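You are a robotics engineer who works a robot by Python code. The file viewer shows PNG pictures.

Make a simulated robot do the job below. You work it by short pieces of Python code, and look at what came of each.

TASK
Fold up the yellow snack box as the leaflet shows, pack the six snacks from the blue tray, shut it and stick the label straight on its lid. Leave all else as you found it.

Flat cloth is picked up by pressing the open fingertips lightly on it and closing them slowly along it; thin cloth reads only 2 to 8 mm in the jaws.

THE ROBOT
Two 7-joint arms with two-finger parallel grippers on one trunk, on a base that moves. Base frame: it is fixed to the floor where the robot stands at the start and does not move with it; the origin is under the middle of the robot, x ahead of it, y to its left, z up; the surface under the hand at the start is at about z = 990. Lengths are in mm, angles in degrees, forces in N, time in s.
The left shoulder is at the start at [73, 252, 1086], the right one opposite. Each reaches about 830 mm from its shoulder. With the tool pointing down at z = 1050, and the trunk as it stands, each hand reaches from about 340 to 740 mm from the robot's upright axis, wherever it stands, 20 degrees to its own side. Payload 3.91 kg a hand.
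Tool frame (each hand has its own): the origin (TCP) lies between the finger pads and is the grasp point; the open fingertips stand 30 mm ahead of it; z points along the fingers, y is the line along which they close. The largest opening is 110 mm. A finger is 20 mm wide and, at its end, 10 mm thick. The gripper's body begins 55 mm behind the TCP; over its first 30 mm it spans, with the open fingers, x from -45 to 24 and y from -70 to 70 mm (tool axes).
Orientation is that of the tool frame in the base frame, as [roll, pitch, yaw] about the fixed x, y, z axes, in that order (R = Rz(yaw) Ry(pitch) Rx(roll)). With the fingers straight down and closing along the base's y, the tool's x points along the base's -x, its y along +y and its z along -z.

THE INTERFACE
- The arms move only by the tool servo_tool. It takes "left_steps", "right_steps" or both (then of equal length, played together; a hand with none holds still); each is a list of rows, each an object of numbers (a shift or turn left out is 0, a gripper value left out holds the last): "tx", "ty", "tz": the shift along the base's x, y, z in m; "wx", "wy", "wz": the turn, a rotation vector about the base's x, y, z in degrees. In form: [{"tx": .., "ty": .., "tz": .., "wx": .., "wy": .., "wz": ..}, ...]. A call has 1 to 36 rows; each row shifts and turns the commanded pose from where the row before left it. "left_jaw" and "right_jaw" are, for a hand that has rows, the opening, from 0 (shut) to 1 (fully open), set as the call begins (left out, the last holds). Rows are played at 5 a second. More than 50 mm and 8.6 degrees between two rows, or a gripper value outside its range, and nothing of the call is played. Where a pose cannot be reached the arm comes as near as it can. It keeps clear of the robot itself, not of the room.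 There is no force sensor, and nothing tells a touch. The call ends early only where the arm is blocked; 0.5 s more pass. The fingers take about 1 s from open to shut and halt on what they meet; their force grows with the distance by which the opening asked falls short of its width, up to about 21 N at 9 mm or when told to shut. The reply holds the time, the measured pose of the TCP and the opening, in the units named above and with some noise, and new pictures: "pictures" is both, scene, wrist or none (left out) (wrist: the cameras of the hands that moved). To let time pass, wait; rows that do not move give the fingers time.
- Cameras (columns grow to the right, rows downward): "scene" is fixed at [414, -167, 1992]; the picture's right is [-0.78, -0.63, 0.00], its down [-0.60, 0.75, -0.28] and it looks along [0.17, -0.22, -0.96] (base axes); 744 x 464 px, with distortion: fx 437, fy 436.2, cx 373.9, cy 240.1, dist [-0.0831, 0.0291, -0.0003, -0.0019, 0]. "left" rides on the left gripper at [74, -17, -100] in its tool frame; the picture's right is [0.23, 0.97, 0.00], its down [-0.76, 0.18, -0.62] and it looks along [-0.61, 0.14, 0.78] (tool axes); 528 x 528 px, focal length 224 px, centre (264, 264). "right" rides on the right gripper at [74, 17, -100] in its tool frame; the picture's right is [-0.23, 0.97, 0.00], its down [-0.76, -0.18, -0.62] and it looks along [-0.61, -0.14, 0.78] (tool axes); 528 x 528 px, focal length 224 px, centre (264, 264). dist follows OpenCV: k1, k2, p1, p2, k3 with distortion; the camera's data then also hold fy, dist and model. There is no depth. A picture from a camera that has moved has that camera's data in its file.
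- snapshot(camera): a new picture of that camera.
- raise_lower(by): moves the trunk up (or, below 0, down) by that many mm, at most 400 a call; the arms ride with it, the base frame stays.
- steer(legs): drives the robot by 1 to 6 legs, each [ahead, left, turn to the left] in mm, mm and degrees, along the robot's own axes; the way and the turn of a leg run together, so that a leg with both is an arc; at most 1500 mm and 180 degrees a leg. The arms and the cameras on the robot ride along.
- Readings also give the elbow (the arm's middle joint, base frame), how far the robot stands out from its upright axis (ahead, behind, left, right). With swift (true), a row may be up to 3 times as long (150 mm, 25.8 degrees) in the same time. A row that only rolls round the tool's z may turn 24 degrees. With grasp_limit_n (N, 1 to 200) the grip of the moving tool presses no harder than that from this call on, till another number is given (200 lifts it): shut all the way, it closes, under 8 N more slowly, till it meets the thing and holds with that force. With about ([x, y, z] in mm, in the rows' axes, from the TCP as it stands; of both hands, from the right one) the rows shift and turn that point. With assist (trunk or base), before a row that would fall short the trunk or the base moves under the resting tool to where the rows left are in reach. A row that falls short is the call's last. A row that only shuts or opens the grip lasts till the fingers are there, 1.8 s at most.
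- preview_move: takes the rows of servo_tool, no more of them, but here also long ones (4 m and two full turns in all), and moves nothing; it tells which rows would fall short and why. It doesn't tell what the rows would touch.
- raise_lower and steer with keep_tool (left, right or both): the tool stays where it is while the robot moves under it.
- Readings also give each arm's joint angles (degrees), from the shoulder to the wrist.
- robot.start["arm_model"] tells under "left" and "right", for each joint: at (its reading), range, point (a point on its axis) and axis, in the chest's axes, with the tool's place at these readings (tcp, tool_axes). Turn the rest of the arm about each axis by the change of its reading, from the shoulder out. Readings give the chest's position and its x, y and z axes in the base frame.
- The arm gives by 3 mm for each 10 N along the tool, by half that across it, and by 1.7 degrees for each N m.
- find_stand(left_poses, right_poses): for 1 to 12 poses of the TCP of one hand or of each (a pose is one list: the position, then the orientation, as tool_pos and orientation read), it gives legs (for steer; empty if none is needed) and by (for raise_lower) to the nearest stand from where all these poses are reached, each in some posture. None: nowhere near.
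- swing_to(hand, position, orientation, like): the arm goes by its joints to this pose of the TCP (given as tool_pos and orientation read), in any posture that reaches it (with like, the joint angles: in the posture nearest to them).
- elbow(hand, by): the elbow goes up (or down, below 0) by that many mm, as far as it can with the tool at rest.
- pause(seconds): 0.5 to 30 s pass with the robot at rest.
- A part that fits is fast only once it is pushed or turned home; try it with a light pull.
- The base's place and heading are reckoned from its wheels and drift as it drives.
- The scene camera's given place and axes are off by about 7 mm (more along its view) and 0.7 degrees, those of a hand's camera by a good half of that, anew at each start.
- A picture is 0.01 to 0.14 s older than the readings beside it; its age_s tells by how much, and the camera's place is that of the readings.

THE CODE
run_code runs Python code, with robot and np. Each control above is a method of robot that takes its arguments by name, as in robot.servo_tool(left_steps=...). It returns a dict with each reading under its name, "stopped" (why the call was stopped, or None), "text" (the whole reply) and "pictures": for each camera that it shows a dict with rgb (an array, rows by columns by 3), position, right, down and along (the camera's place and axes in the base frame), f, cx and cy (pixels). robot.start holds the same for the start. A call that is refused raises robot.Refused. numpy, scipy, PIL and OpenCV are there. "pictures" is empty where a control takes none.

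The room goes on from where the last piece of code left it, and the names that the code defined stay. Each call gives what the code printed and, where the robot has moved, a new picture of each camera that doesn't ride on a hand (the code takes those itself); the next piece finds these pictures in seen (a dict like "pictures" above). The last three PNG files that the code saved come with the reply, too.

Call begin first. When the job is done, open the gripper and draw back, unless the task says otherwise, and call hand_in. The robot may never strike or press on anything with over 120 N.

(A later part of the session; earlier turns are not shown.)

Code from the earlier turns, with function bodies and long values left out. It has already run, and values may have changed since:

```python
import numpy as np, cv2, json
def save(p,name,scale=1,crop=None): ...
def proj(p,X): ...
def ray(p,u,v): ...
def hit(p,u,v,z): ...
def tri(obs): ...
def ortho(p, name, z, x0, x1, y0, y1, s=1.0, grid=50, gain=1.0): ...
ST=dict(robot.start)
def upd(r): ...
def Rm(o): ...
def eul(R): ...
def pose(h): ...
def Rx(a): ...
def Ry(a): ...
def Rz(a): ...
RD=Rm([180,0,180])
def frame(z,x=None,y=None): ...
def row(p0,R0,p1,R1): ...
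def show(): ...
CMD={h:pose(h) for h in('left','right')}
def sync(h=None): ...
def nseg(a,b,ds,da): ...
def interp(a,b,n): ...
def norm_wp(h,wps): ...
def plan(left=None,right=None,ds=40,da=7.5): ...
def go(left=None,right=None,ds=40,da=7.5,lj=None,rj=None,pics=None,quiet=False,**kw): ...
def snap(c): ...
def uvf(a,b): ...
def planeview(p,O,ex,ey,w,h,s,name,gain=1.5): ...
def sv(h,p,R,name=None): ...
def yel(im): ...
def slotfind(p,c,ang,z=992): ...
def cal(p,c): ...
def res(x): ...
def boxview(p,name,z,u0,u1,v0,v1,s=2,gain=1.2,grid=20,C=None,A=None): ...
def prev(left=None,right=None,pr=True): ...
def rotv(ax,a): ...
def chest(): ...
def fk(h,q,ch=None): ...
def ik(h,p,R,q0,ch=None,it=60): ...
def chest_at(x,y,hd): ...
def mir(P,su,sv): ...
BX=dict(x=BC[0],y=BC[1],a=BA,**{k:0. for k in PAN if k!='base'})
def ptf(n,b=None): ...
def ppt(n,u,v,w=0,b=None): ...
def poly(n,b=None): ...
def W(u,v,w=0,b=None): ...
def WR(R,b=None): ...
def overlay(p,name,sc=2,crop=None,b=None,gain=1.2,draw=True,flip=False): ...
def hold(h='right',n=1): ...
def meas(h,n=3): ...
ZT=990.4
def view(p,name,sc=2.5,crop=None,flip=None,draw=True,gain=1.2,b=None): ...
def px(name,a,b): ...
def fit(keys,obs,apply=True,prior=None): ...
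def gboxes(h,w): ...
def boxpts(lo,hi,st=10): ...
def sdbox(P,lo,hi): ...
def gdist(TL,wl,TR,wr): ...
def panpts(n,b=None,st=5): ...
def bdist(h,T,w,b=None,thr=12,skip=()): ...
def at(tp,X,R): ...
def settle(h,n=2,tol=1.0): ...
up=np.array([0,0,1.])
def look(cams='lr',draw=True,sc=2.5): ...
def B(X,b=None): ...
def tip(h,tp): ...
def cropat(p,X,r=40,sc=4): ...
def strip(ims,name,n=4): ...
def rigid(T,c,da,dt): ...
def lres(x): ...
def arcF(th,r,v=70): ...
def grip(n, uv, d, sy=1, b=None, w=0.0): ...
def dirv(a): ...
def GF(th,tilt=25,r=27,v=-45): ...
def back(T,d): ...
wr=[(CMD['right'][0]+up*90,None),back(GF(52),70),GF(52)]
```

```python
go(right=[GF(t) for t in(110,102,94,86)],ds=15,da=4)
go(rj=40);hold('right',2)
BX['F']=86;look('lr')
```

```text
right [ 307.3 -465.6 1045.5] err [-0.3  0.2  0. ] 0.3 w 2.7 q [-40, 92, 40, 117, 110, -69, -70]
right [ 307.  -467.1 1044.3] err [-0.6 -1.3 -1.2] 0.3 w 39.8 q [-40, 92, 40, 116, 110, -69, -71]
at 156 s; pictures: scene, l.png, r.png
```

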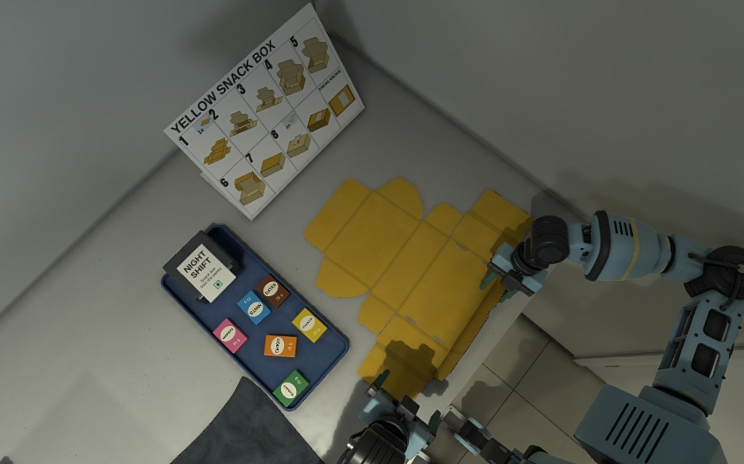

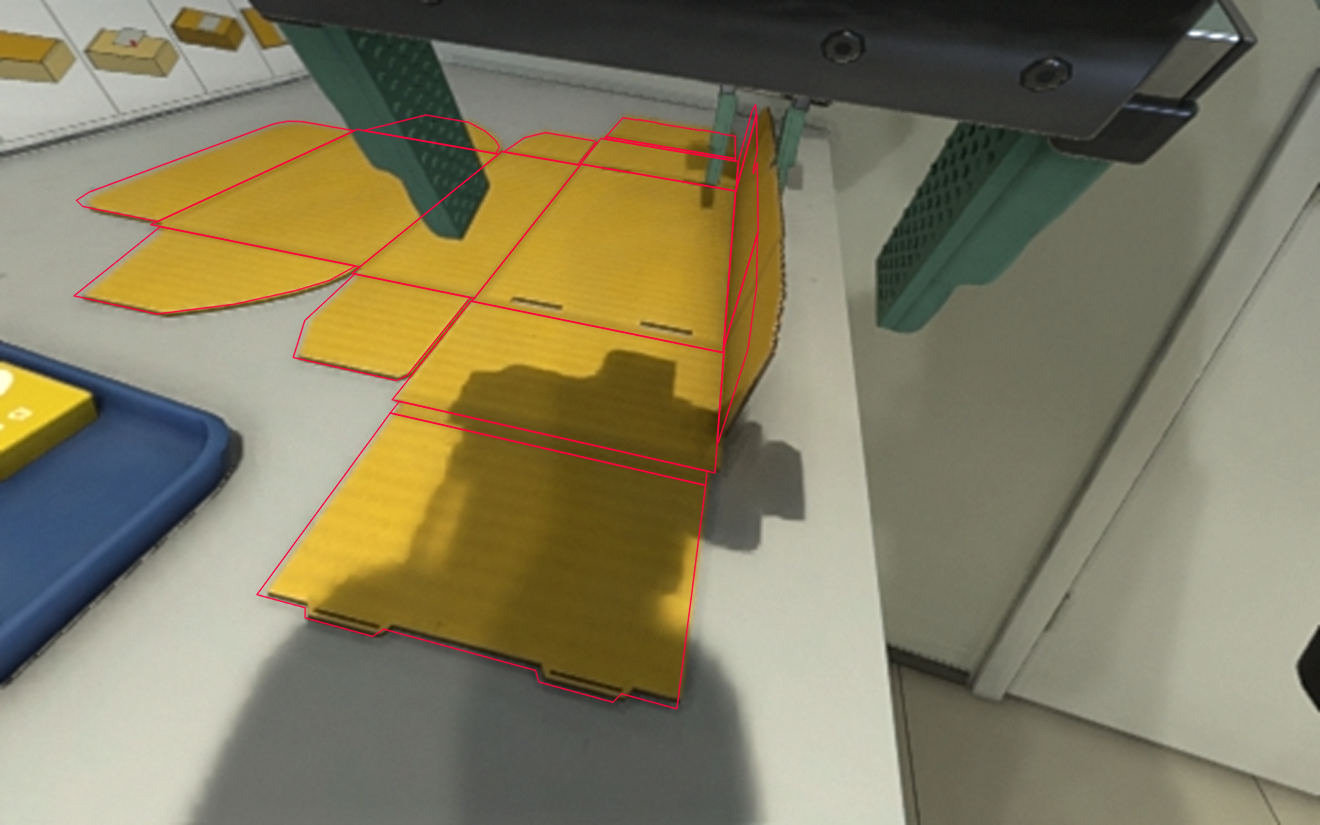

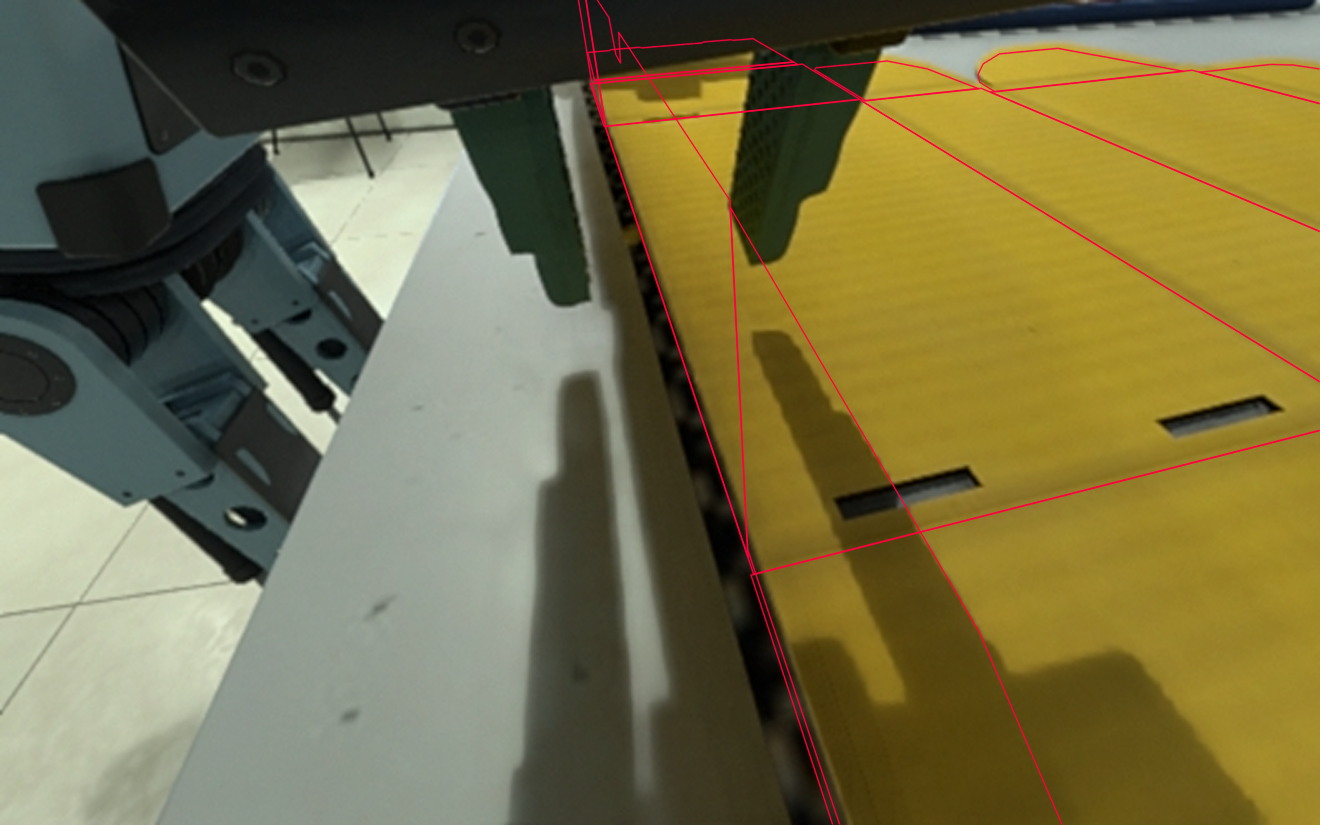

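```python
fit(['F'],[('r','F',(-152,-110,0),(631,237))])
go(right=[GF(77)],ds=15,da=4)
go(rj=0);hold('right',3)
go(right=[GF(t) for t in range(83,134,6)]+[GF(135)],ds=15,da=4)
hold('right',3)
BX['F']=135;view(cal(snap('left'),'left'),'l0')
go(right=[GF(t) for t in(127,119,111,103,95,88)],ds=15,da=4)
go(rj=40);hold('right',2)
BX['F']=88;look('lr')
```

```text
{'F': 76.5} res [0.4, 4.0]
right [ 297.9 -466.3 1043.9] err [-1.3 -0.2 -0.3] 0.4 w 39.8 q [-39, 84, 40, 122, 102, -66, -72]
right [ 297.8 -466.3 1044.1] err [-1.4 -0.2 -0.1] 0.3 w 2.8 q [-39, 84, 40, 122, 102, -66, -72]
right [ 349.7 -465.2 1030.2] err [-0.  -0.9  0.5] 0.2 w 2.8 q [-65, 131, 40, 74, 146, -98, -76]
right [ 307.1 -466.6 1044.7] err [-2.4 -0.9 -0.9] 0.3 w 2.8 q [-40, 94, 39, 115, 112, -69, -70]
right [ 309.4 -465.8 1043.9] err [-0.1 -0.1 -1.7] 0.3 w 39.8 q [-40, 94, 39, 115, 112, -69, -70]
at 167 s; pictures: scene, l0.png, l.png, r.png
```

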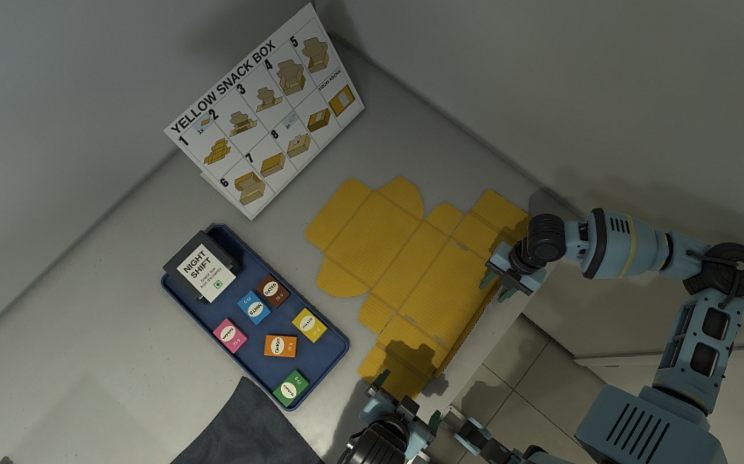

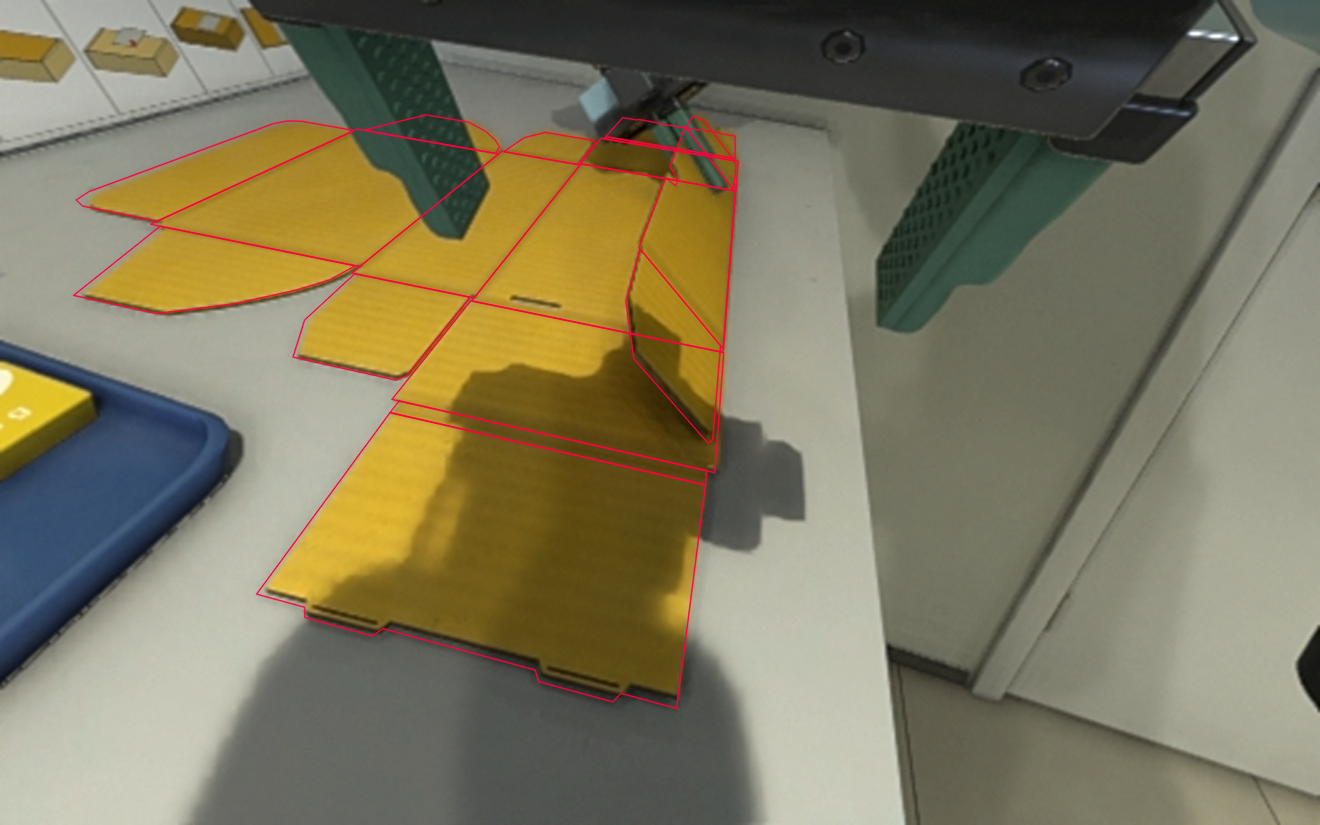

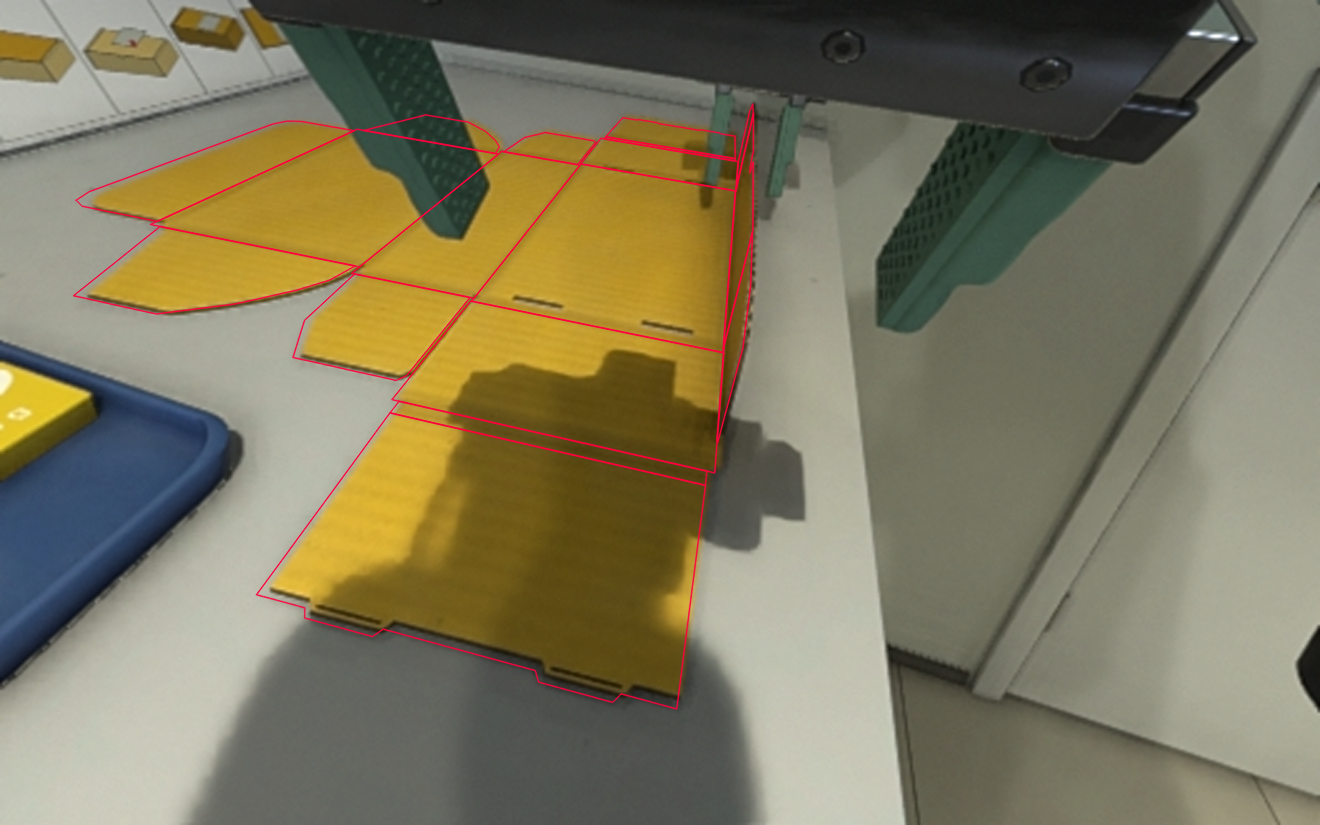

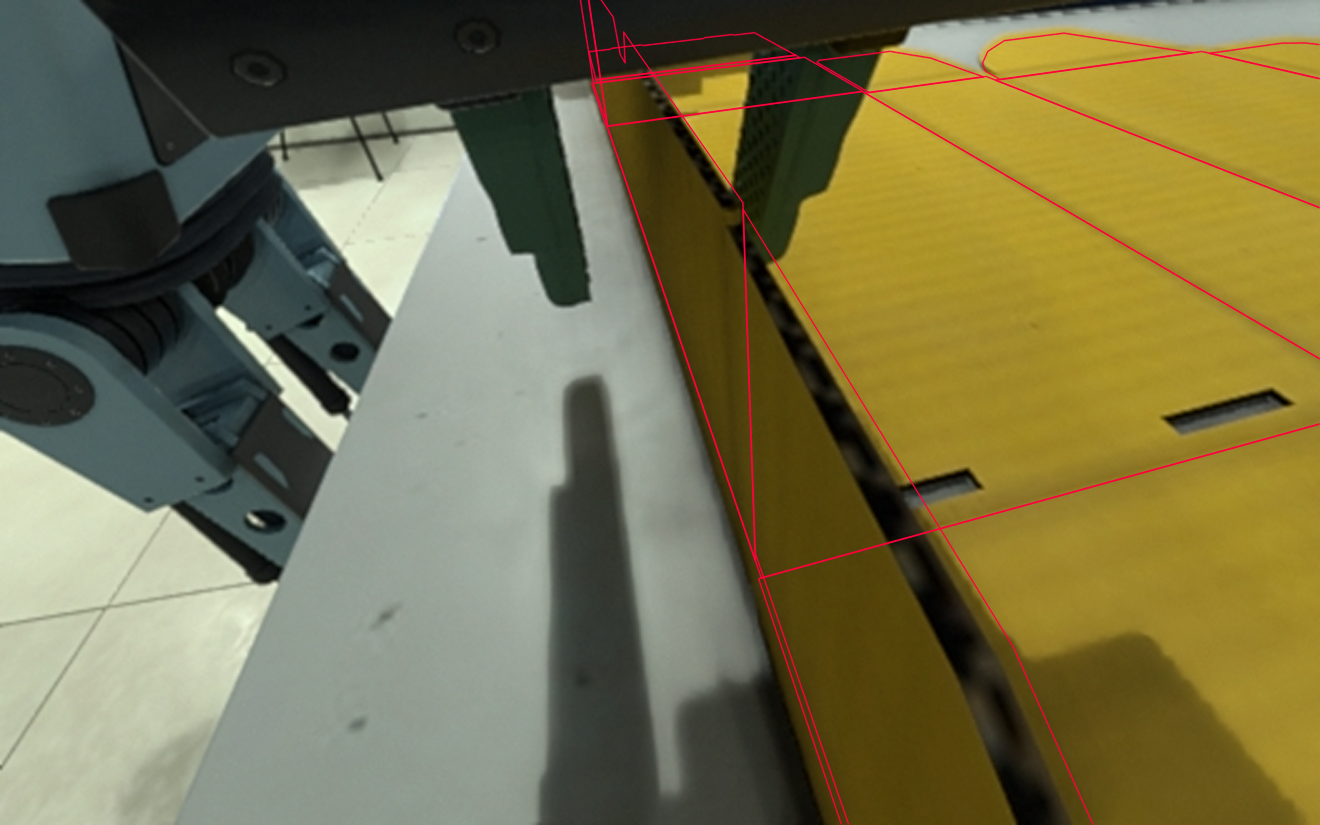

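```python
BX['F']=87
bt=dict(BX,x=350,y=-435,a=10)
def GB(th,t=20,r=50,v=108,b=None,dz=0,s=1):
    b=dict(BX if b is None else b,B=th);b['dz']=dz
    return grip('eBl' if s>0 else 'eBr',(74.5+r,s*v),[-np.sin(np.radians(t)),-s*np.cos(np.radians(t))],s,b)
print(GB(0,b=bt)[1])
for th,dz in((0,85),(30,55),(60,10),(90,0),(120,0),(125,0)):
    print(th,GB(th,b=bt,dz=dz)[0],bdist('left',GB(th,b=bt,dz=dz),3,dict(bt,B=th,dz=dz),skip=('B',)))
print(bdist('left',GB(140,35,55,125,b=bt),3,dict(bt,B=140)))
```

```text
[[ 0.98  0.   -0.17]
 [-0.17  0.   -0.98]
 [ 0.    1.    0.  ]]
0 [ 459.06 -277.48 1076.4 ] [(0, 'F+', 'eBl'), (0, 'F-', 'eBl'), (0, 'f+', 'eBl'), (0, 'f-', 'eBl')]
30 [ 451.11 -278.88 1076.53] [(0, 'F+', 'eBl'), (0, 'f+', 'eBl'), (1, 'F-', 'eBl'), (1, 'f-', 'eBl')]
60 [ 429.39 -282.71 1053.59] [(0, 'F+', 'eBl'), (0, 'F-', 'eBl'), (0, 'f+', 'eBl'), (0, 'f-', 'eBl')]
90 [ 399.72 -287.94 1051.66] [(0, 'F+', 'eBl'), (0, 'F-', 'eBl'), (0, 'f+', 'eBl'), (0, 'f-', 'eBl')]
120 [ 370.05 -293.17 1043.59] [(0, 'F+', 'eBl'), (0, 'F-', 'eBl'), (0, 'f+', 'eBl'), (0, 'f-', 'eBl')]
125 [ 365.68 -293.94 1040.76] [(0, 'F+', 'eBl'), (0, 'F-', 'eBl'), (0, 'f+', 'eBl'), (0, 'f-', 'eBl'), (6, 'body', 'Il'), (6, 'body', 'Sl'), (8, 'body', 'table'), (10, 'body', 'Ol')]
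[(0, 'F+', 'eBl'), (0, 'F-', 'eBl'), (0, 'f+', 'eBl'), (0, 'f-', 'eBl'), (5, 'body', 'Il'), (7, 'body', 'table'), (8, 'f+', 'B'), (8, 'f-', 'B'), (9, 'cam', 'Dl')]
at 167 s; pictures: none, as the robot has not moved
```

```python
def GFb(b,th=None,tilt=25,r=27,v=-45): return grip('F',(-74.5-r,v),dirv(tilt),-1,dict(b,F=b['F'] if th is None else th))
go(right=[GFb(BX)],ds=15);go(rj=0);hold('right',3)
go(left=[([340,-60,1170],Rx(-40)@Rz(-90)@RD)],right=[GFb(dict(BX,dz=1.5))])
go(right=[GFb(dict(bt,dz=1.5))],ds=10,da=2)
BX.update(x=350,y=-435,a=10)
go(right=[GFb(dict(BX,dz=45),80),GFb(dict(BX,dz=90),72)],ds=10,da=2)
BX['dz']=90;BX['F']=72
look('lr')
```

```text
right [ 308.9 -466.2 1045.5] err [ 0.3 -0.4 -0. ] 0.3 w 39.8 q [-39, 93, 39, 116, 111, -69, -71]
right [ 308.9 -466.1 1045.6] err [ 0.3 -0.3  0.1] 0.3 w 2.8 q [-39, 93, 39, 116, 111, -69, -71]
left [ 339.5  -59.2 1169.8] err [-0.5  0.8 -0.2] 0.5 w 110.0 q [113, 39, -96, 118, 112, -49, -17]
right [ 308.5 -465.2 1047.3] err [-0.1  0.6  0.3] 0.2 w 2.8 q [-39, 93, 39, 116, 111, -69, -70]
right [ 283.4 -505.3 1047.4] err [-0.5 -0.1  0.4] 0.2 w 2.8 q [-36, 86, 40, 113, 110, -80, -83]
right [ 269.6 -508.5 1135.7] err [-0.6 -0.9  2.8] 0.1 w 2.8 q [-28, 73, 53, 121, 109, -90, -81]
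at 175 s; pictures: scene, l.png, r.png
```

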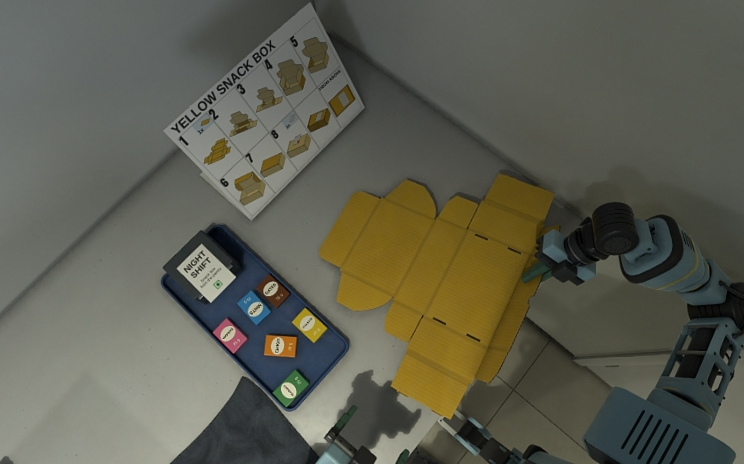

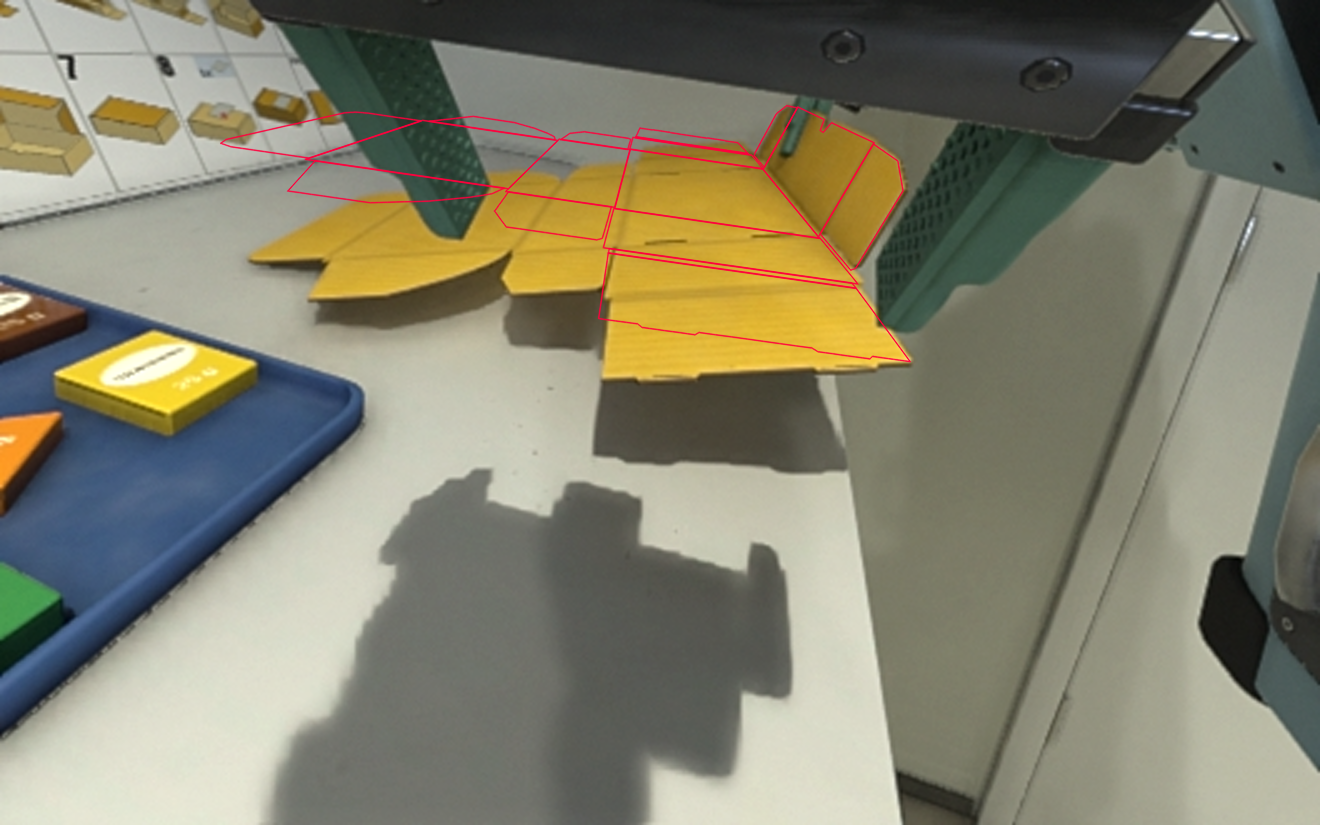

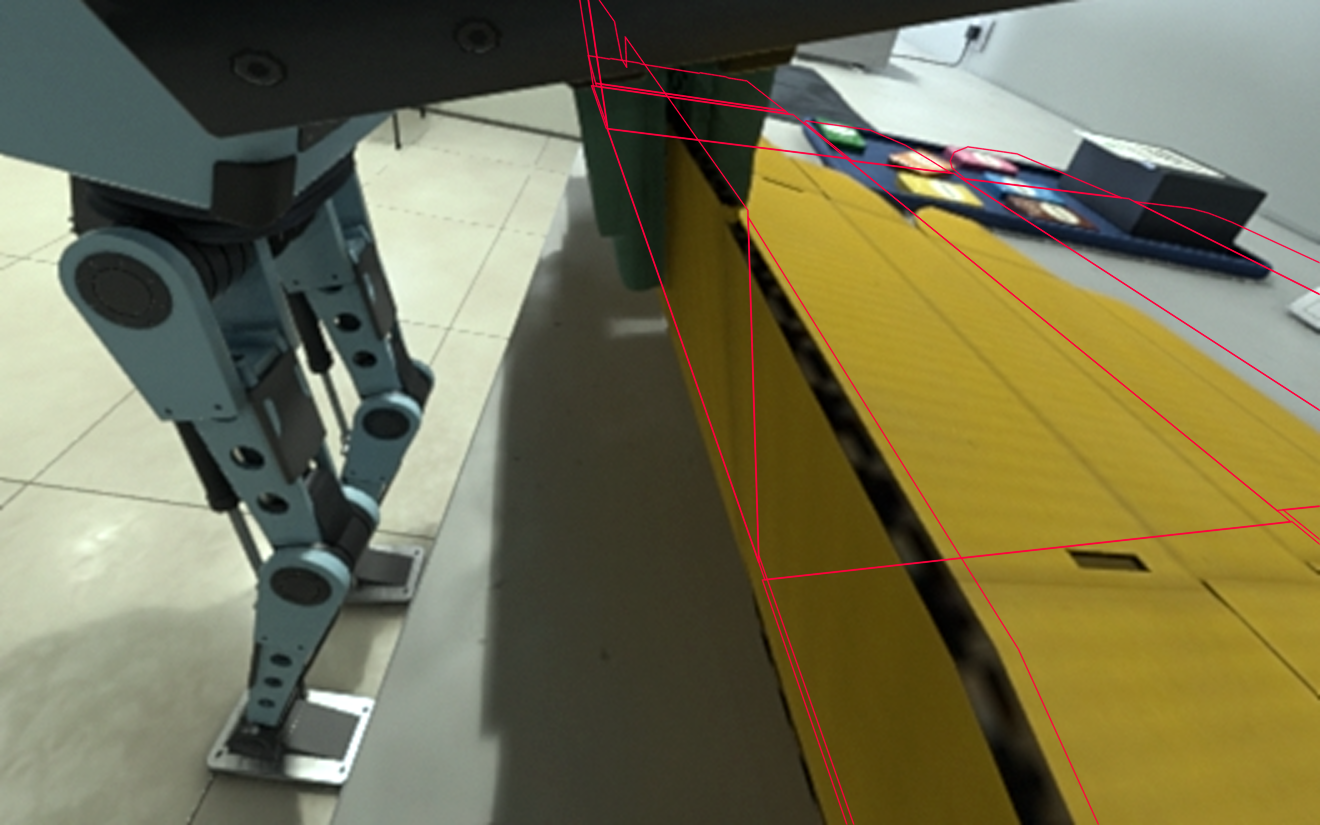

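```python
fit(['pitch','dz','x','y','F','B','lid'],[('l','F',(-152,110,0),(873,143)),('l','eFl',(-134,180,0),(904,190)),('l','Il',(69,274,0),(603,379)),('l','Il',(-69,274,0),(911,364)),('l','eBl',(134,180,0),(510,294)),('l','Dl',(267,172,0),(309,300)),('l','lid',(299,102.5,0),(324,263)),('l','base',(39.5,107,1),(666,241)),('l','base',(-39.5,107,1),(773,235)),('r','base',(39.5,-107,1),(1108,560))])
go(right=[(CMD['right'][0]+up*40,None)],ds=10)
BX['dz']+=30;BX['pitch']+=4;BX['F']-=4
Tg=GB(BX['B'],dz=BX['dz']);print(Tg)
wl=[([400,-60,1170],Rz(-90)@Ry(-60)@Rz(45)@RD),back(Tg,130)]
prev(left=wl+[Tg])
look('l')
```

```text
{'pitch': 11.3, 'dz': 75.5, 'x': 345.3, 'y': -435.3, 'F': 63.4, 'B': -1.1, 'lid': -0.3} res [-0.3, 0.9, -0.1, 0.2, -0.1, 0.3, -2.4, -0.4, -0.5, 0.2, 2.5, -0.8, 2.4, 0.2, 0.3, -0.2, -0.1, -0.6, -0.3, -0.5]
right [ 269.5 -507.8 1174. ] err [-0.7 -0.2  1.1] 0.1 w 2.8 q [-24, 77, 56, 119, 113, -93, -78]
(array([ 449.41, -278.62, 1060.25]), array([[ 0.95,  0.28, -0.16],
       [-0.18,  0.05, -0.98],
       [-0.27,  0.96,  0.1 ]]))
every row is in reach
at 176 s; pictures: scene, l.png
```

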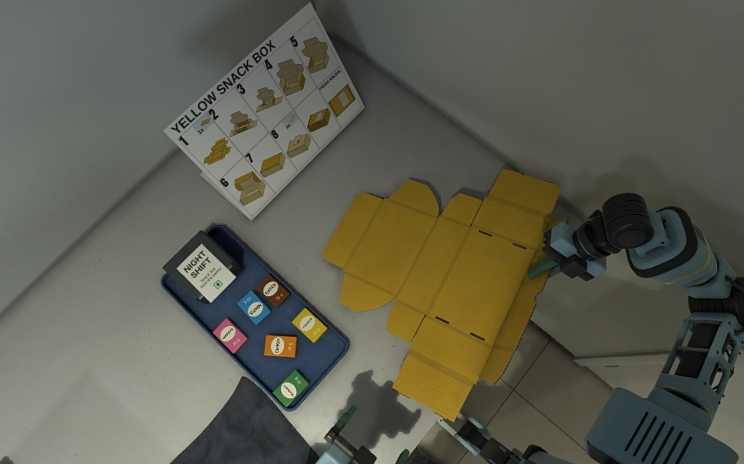

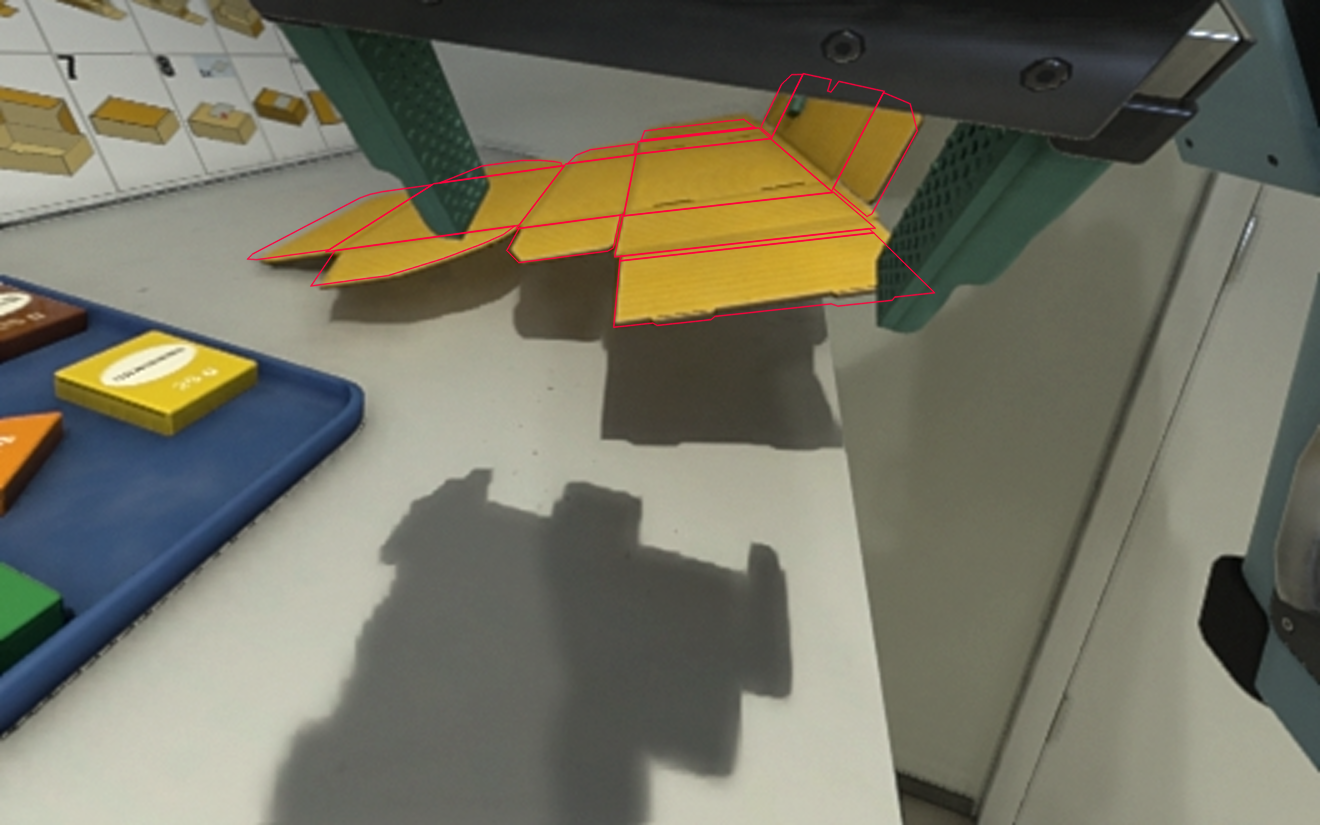

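```python
Rb,tb=ptf('base');ax=Rb[:,0];c=ppt('base',0,-90)
M=rotv(ax,12)
go(right=[(M@(CMD['right'][0]-c)+c,M@CMD['right'][1])],ds=10,da=2)
t2=M@(tb-c)+c;BX.update(x=t2[0],y=t2[1],dz=t2[2]-ZT-1,roll=12)
Tg=GB(BX['B'],t=15,r=48,dz=BX['dz']);print(Tg,bdist('left',Tg,30,thr=40))
Ta=back(Tg,130);print(Ta[0],bdist('left',Ta,50,thr=40))
wl=[([400,-40,1200],CMD['left'][1]),(Ta[0]+[0,0,60],Ta[1]),Ta]
if prev(left=wl+[Tg]): go(left=wl,lj=60,ds=25);settle('left',1);show();look('l')
```

```text
right [ 274.5 -518.8 1179.1] err [ 1.  -0.4  0.9] 0.3 w 2.8 q [-27, 75, 58, 113, 121, -92, -79]
(array([ 458.09, -281.1 , 1107.06]), array([[ 0.94,  0.31, -0.13],
       [-0.09, -0.16, -0.98],
       [-0.32,  0.94, -0.12]])) [(11, 'body', 'eBl'), (14, 'F+', 'eBl'), (14, 'F-', 'eBl'), (14, 'f+', 'B'), (14, 'f+', 'eBl'), (14, 'f-', 'B'), (14, 'f-', 'eBl'), (19, 'box', 'eBl'), (25, 'f+', 'lid'), (25, 'f-', 'lid'), (27, 'f+', 'Dl'), (27, 'f-', 'Dl'), (28, 'F+', 'B'), (28, 'F+', 'Dl'), (28, 'F-', 'B'), (28, 'F-', 'Dl'), (28, 'box', 'Il'), (28, 'box', 'Ol'), (29, 'box', 'Sl'), (31, 'cam', 'Dl'), (37, 'F+', 'lid'), (37, 'F-', 'lid'), (37, 'body', 'Dl'), (38, 'body', 'Ol'), (40, 'f+', 'Ol'), (40, 'f-', 'Ol')]
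[ 475.3  -153.2  1122.77] []
every row is in reach
left [ 473.1 -153.6 1125.9] err [-2.2 -0.4  3.1] 0.3 w 59.6 q [69, 16, -59, 73, 129, -54, -143]
left settled err [ 0.9   0.1  -1.77] 0.4
left [476.2, -153.1, 1121.0] [97.7, 18.7, -5.2] w 59.6 q [68.7, 15.2, -59.0, 71.5, 129.5, -54.9, -143.7] elb [267.5, 232.7, 1110.6]
right [274.5, -518.8, 1178.8] [-158.6, 35.2, -74.2] w 2.8 q [-26.8, 75.0, 57.6, 113.0, 120.9, -91.5, -79.4] elb [-45.6, -661.1, 1196.3]
base [-27.6, -81.7, 0.0] out [612.0, 280.0, 395.0, 655.0] chest [-43.4, -80.3, 1259.8] trunk [-510.0, 4.0] clock 182.2
at 182 s; pictures: scene, l.png
```

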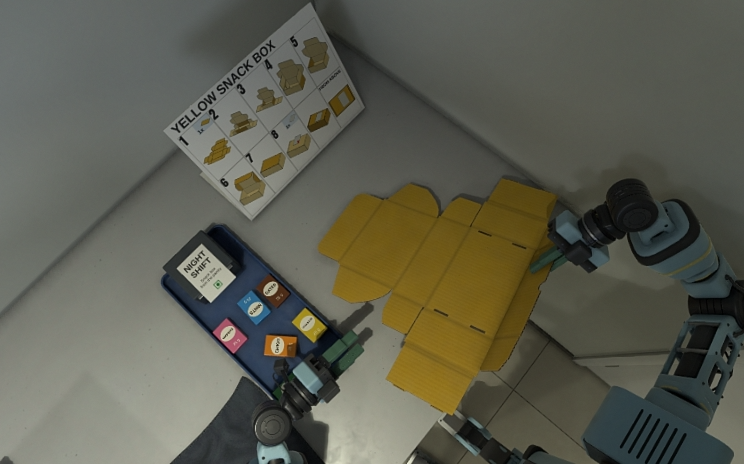

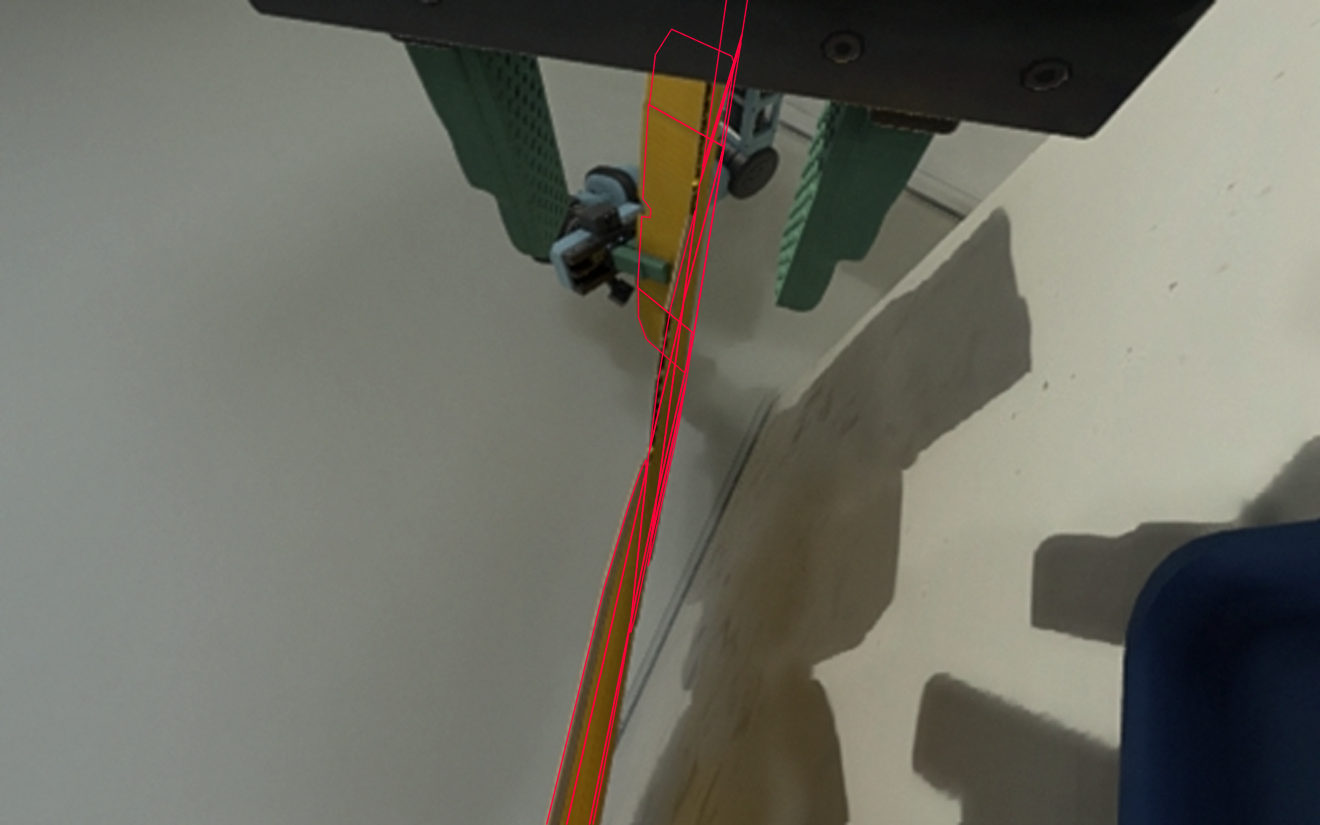

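```python
upd(robot.elbow(hand='left',by=130));settle('left',1);print(ST['left_elbow'],ST['left_joint angles'])
GE=lambda b: GB(b['B'],t=15,r=48,v=103,b=b,dz=b['dz'])
Tg=GE(BX)
go(left=[back(Tg,40),Tg],lj=40,ds=15)
def rel(T,n,b):
    R,t=ptf(n,b);return (R.T@(T[0]-t),R.T@T[1])
def unrel(T,n,b):
    R,t=ptf(n,b);return (R@T[0]+t,R@T[1])
relR=rel(CMD['right'],'F',BX)
b0=dict(BX)
KS=[b0,dict(b0,x=352,y=-435,dz=75,pitch=0,roll=6,B=22,F=78),dict(b0,x=355,y=-435,dz=35,pitch=-5,roll=1,B=48,F=85),dict(b0,x=355,y=-435,dz=2,pitch=0,roll=0,B=80,F=87)]
def lerp(a,b,s): return {k:a[k]+(b[k]-a[k])*s for k in a}
SEQ=[lerp(KS[i],KS[i+1],s) for i in range(3) for s in np.linspace(0,1,7)[1:]]
for b in SEQ[::3]: 
    T=GE(b);print(np.round(T[0]),[x for x in bdist('left',T,3,b,thr=45) if x[2]=='table'],T[0]-T[1][:,2]*190)
prev(left=[GE(b) for b in SEQ],right=[unrel(relR,'F',b) for b in SEQ])
look('ls')
```

```text
left settled err [ 1.    0.6  -1.17] 0.21
[286.6, 254.2, 1174.0] [82.5, 19.7, -84.0, 71.7, 160.1, -45.9, -159.6]
left [ 459.5 -286.6 1104.4] err [ 0.8 -0.6 -1.7] 0.2 w 39.3 q [72, -2, -68, 58, 133, -46, -148]
[ 459. -286. 1105.] [] [ 483.55  -99.19 1130.86]
[ 458. -286. 1103.] [] [ 476.79  -99.77 1136.24]
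[ 452. -286. 1098.] [] [ 463.57 -100.6  1136.95]
[ 445. -287. 1088.] [] [ 448.21 -101.51 1129.77]
[ 435. -288. 1075.] [(41, 'body', 'table')] [ 428.81 -102.89 1119.39]
[ 423. -289. 1060.] [(34, 'box', 'table'), (36, 'body', 'table')] [ 407.24 -106.   1107.62]
left hand would fall short: row 8, 9, 10, 11, 12, 13, 14, 15, 16, 17, 18 (row 8: joint 7 at its end (1 is at the shoulder); short by 4.0 mm and 5.0 degrees; another posture of the arm reaches the last pose; with assist the robot looks for a place from which the rows are in reach)
at 186 s; pictures: scene, l.png, s.png
```

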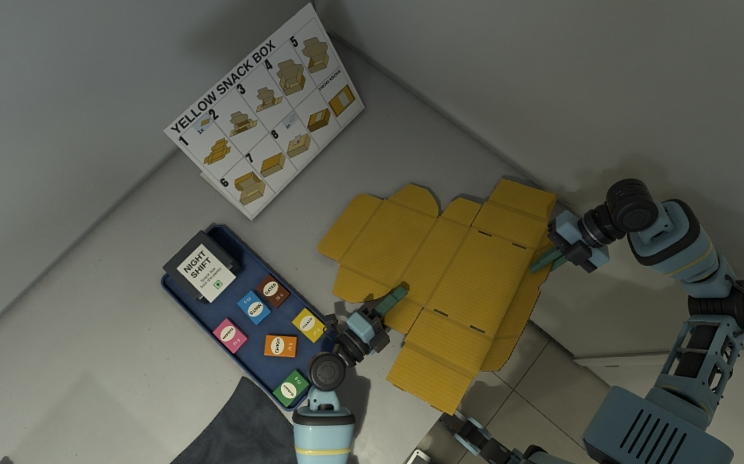

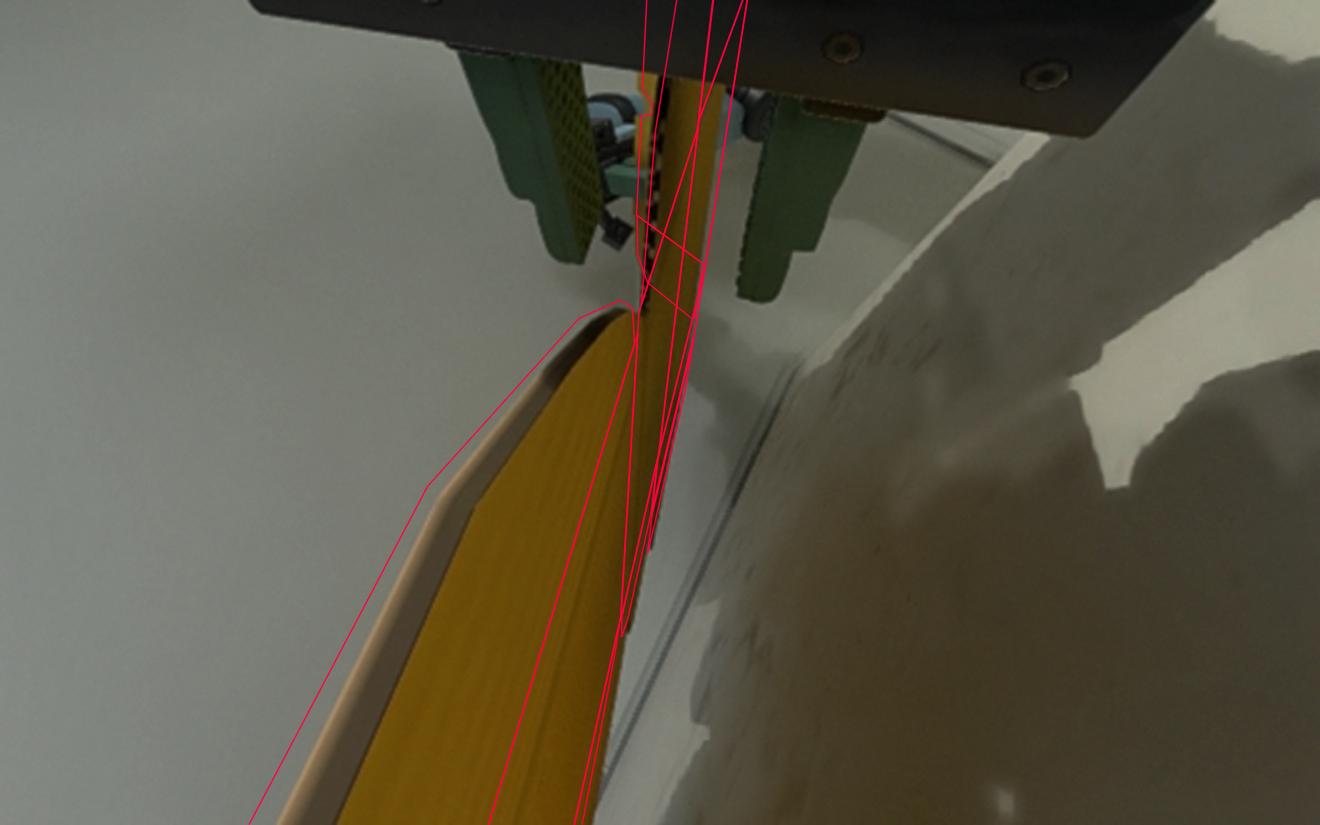

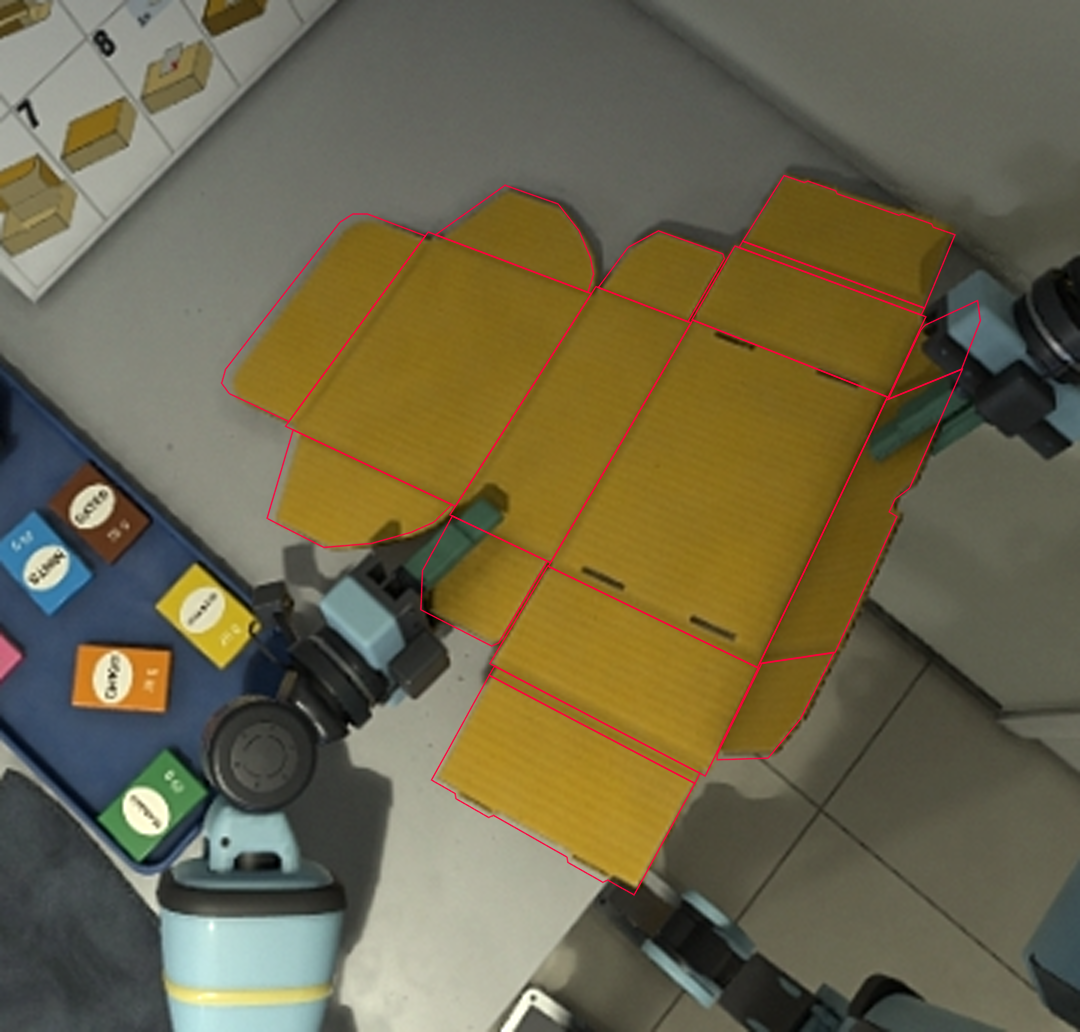

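```python
Ta=back(Tg,140);Tb=(Ta[0]+[-20,80,130],Ta[1])
go(left=[Ta,Tb],ds=25)
def swing(h,T,like=None):
    a=dict(hand=h,position=[float(x) for x in T[0]],orientation=[float(x) for x in eul(T[1])])
    if like is not None: a['like']=[float(x) for x in like]
    r=upd(robot.swing_to(**a));print(r['stopped'],ST[h+'_tool_pos'],ST[h+'_joint angles'],ST[h+'_elbow']);sync(h);go(**{h:[T]},quiet=True)
def flipq(q):
    q=np.array(q,float);q[4]-=180*np.sign(q[4]);q[5]=-q[5];q[6]-=180*np.sign(q[6]);return q
swing('left',Tb,flipq(ST['left_joint angles']))
prev(left=[Ta,Tg]+[GE(b) for b in SEQ]+[GE(dict(KS[-1],B=t)) for t in (100,120)],right=[CMD['right']]*2+[unrel(relR,'F',b) for b in SEQ])
```

```text
left [ 455.4  -67.8 1253.2] err [-1.8  0.4  0.2] 0.3 w 39.3 q [81, 31, -60, 86, 139, -55, -131]
None [455.7, -67.7, 1253.4] [96.7, 34.9, -84.4, 86.0, -15.1, 48.3, 31.5] [268.1, 340.2, 1255.1]
every row is in reach
at 195 s; pictures: scene
```

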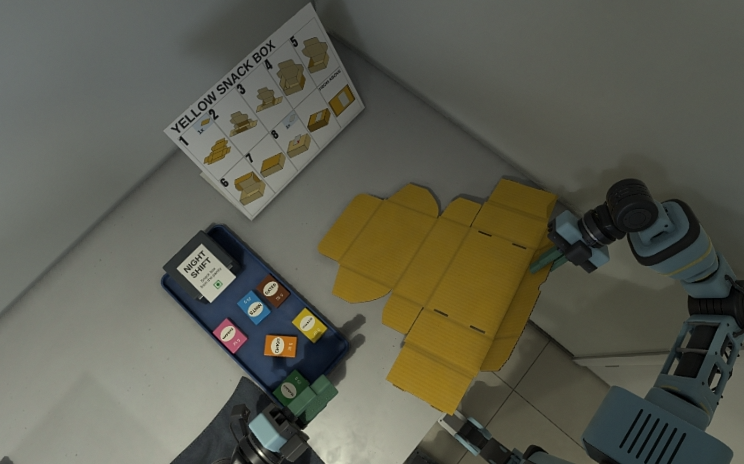

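```python
_go=go
def go(left=None,right=None,**k):
    r=_go(left,right,**k)
    for h in('left','right'):
        e=ST[h+'_elbow']
        if e[0]>120 and e[2]<1120: print('!! low elbow',h,e)
        if h=='right' and e[1]<-675: print('!! elbow near wall',e)
    return r
go(left=[Ta],ds=25);print(ST['left_elbow'])
settle('left',1)
go(left=[back(Tg,40),Tg],ds=15);print(ST['left_elbow'])
go(lj=0);hold('left',3);print(ST['left_width'])
look('l')
```

```text
left [ 478.3 -148.2 1120.8] err [ 1.1  0.  -2.2] 0.4 w 39.3 q [83, 20, -85, 72, -19, 46, 19]
[288.6, 260.4, 1176.6]
left settled err [2.1  0.93 1.32] 0.4
left [ 460.7 -287.2 1107.1] err [ 2.  -1.2  1. ] 0.3 w 39.3 q [82, 0, -86, 58, -21, 40, 20]
[296.1, 143.3, 1165.4]
left [ 460.7 -286.9 1107.1] err [ 2.  -0.9  1. ] 0.4 w 2.7 q [82, 0, -86, 58, -21, 40, 20]
2.7
at 201 s; pictures: scene, l.png
```

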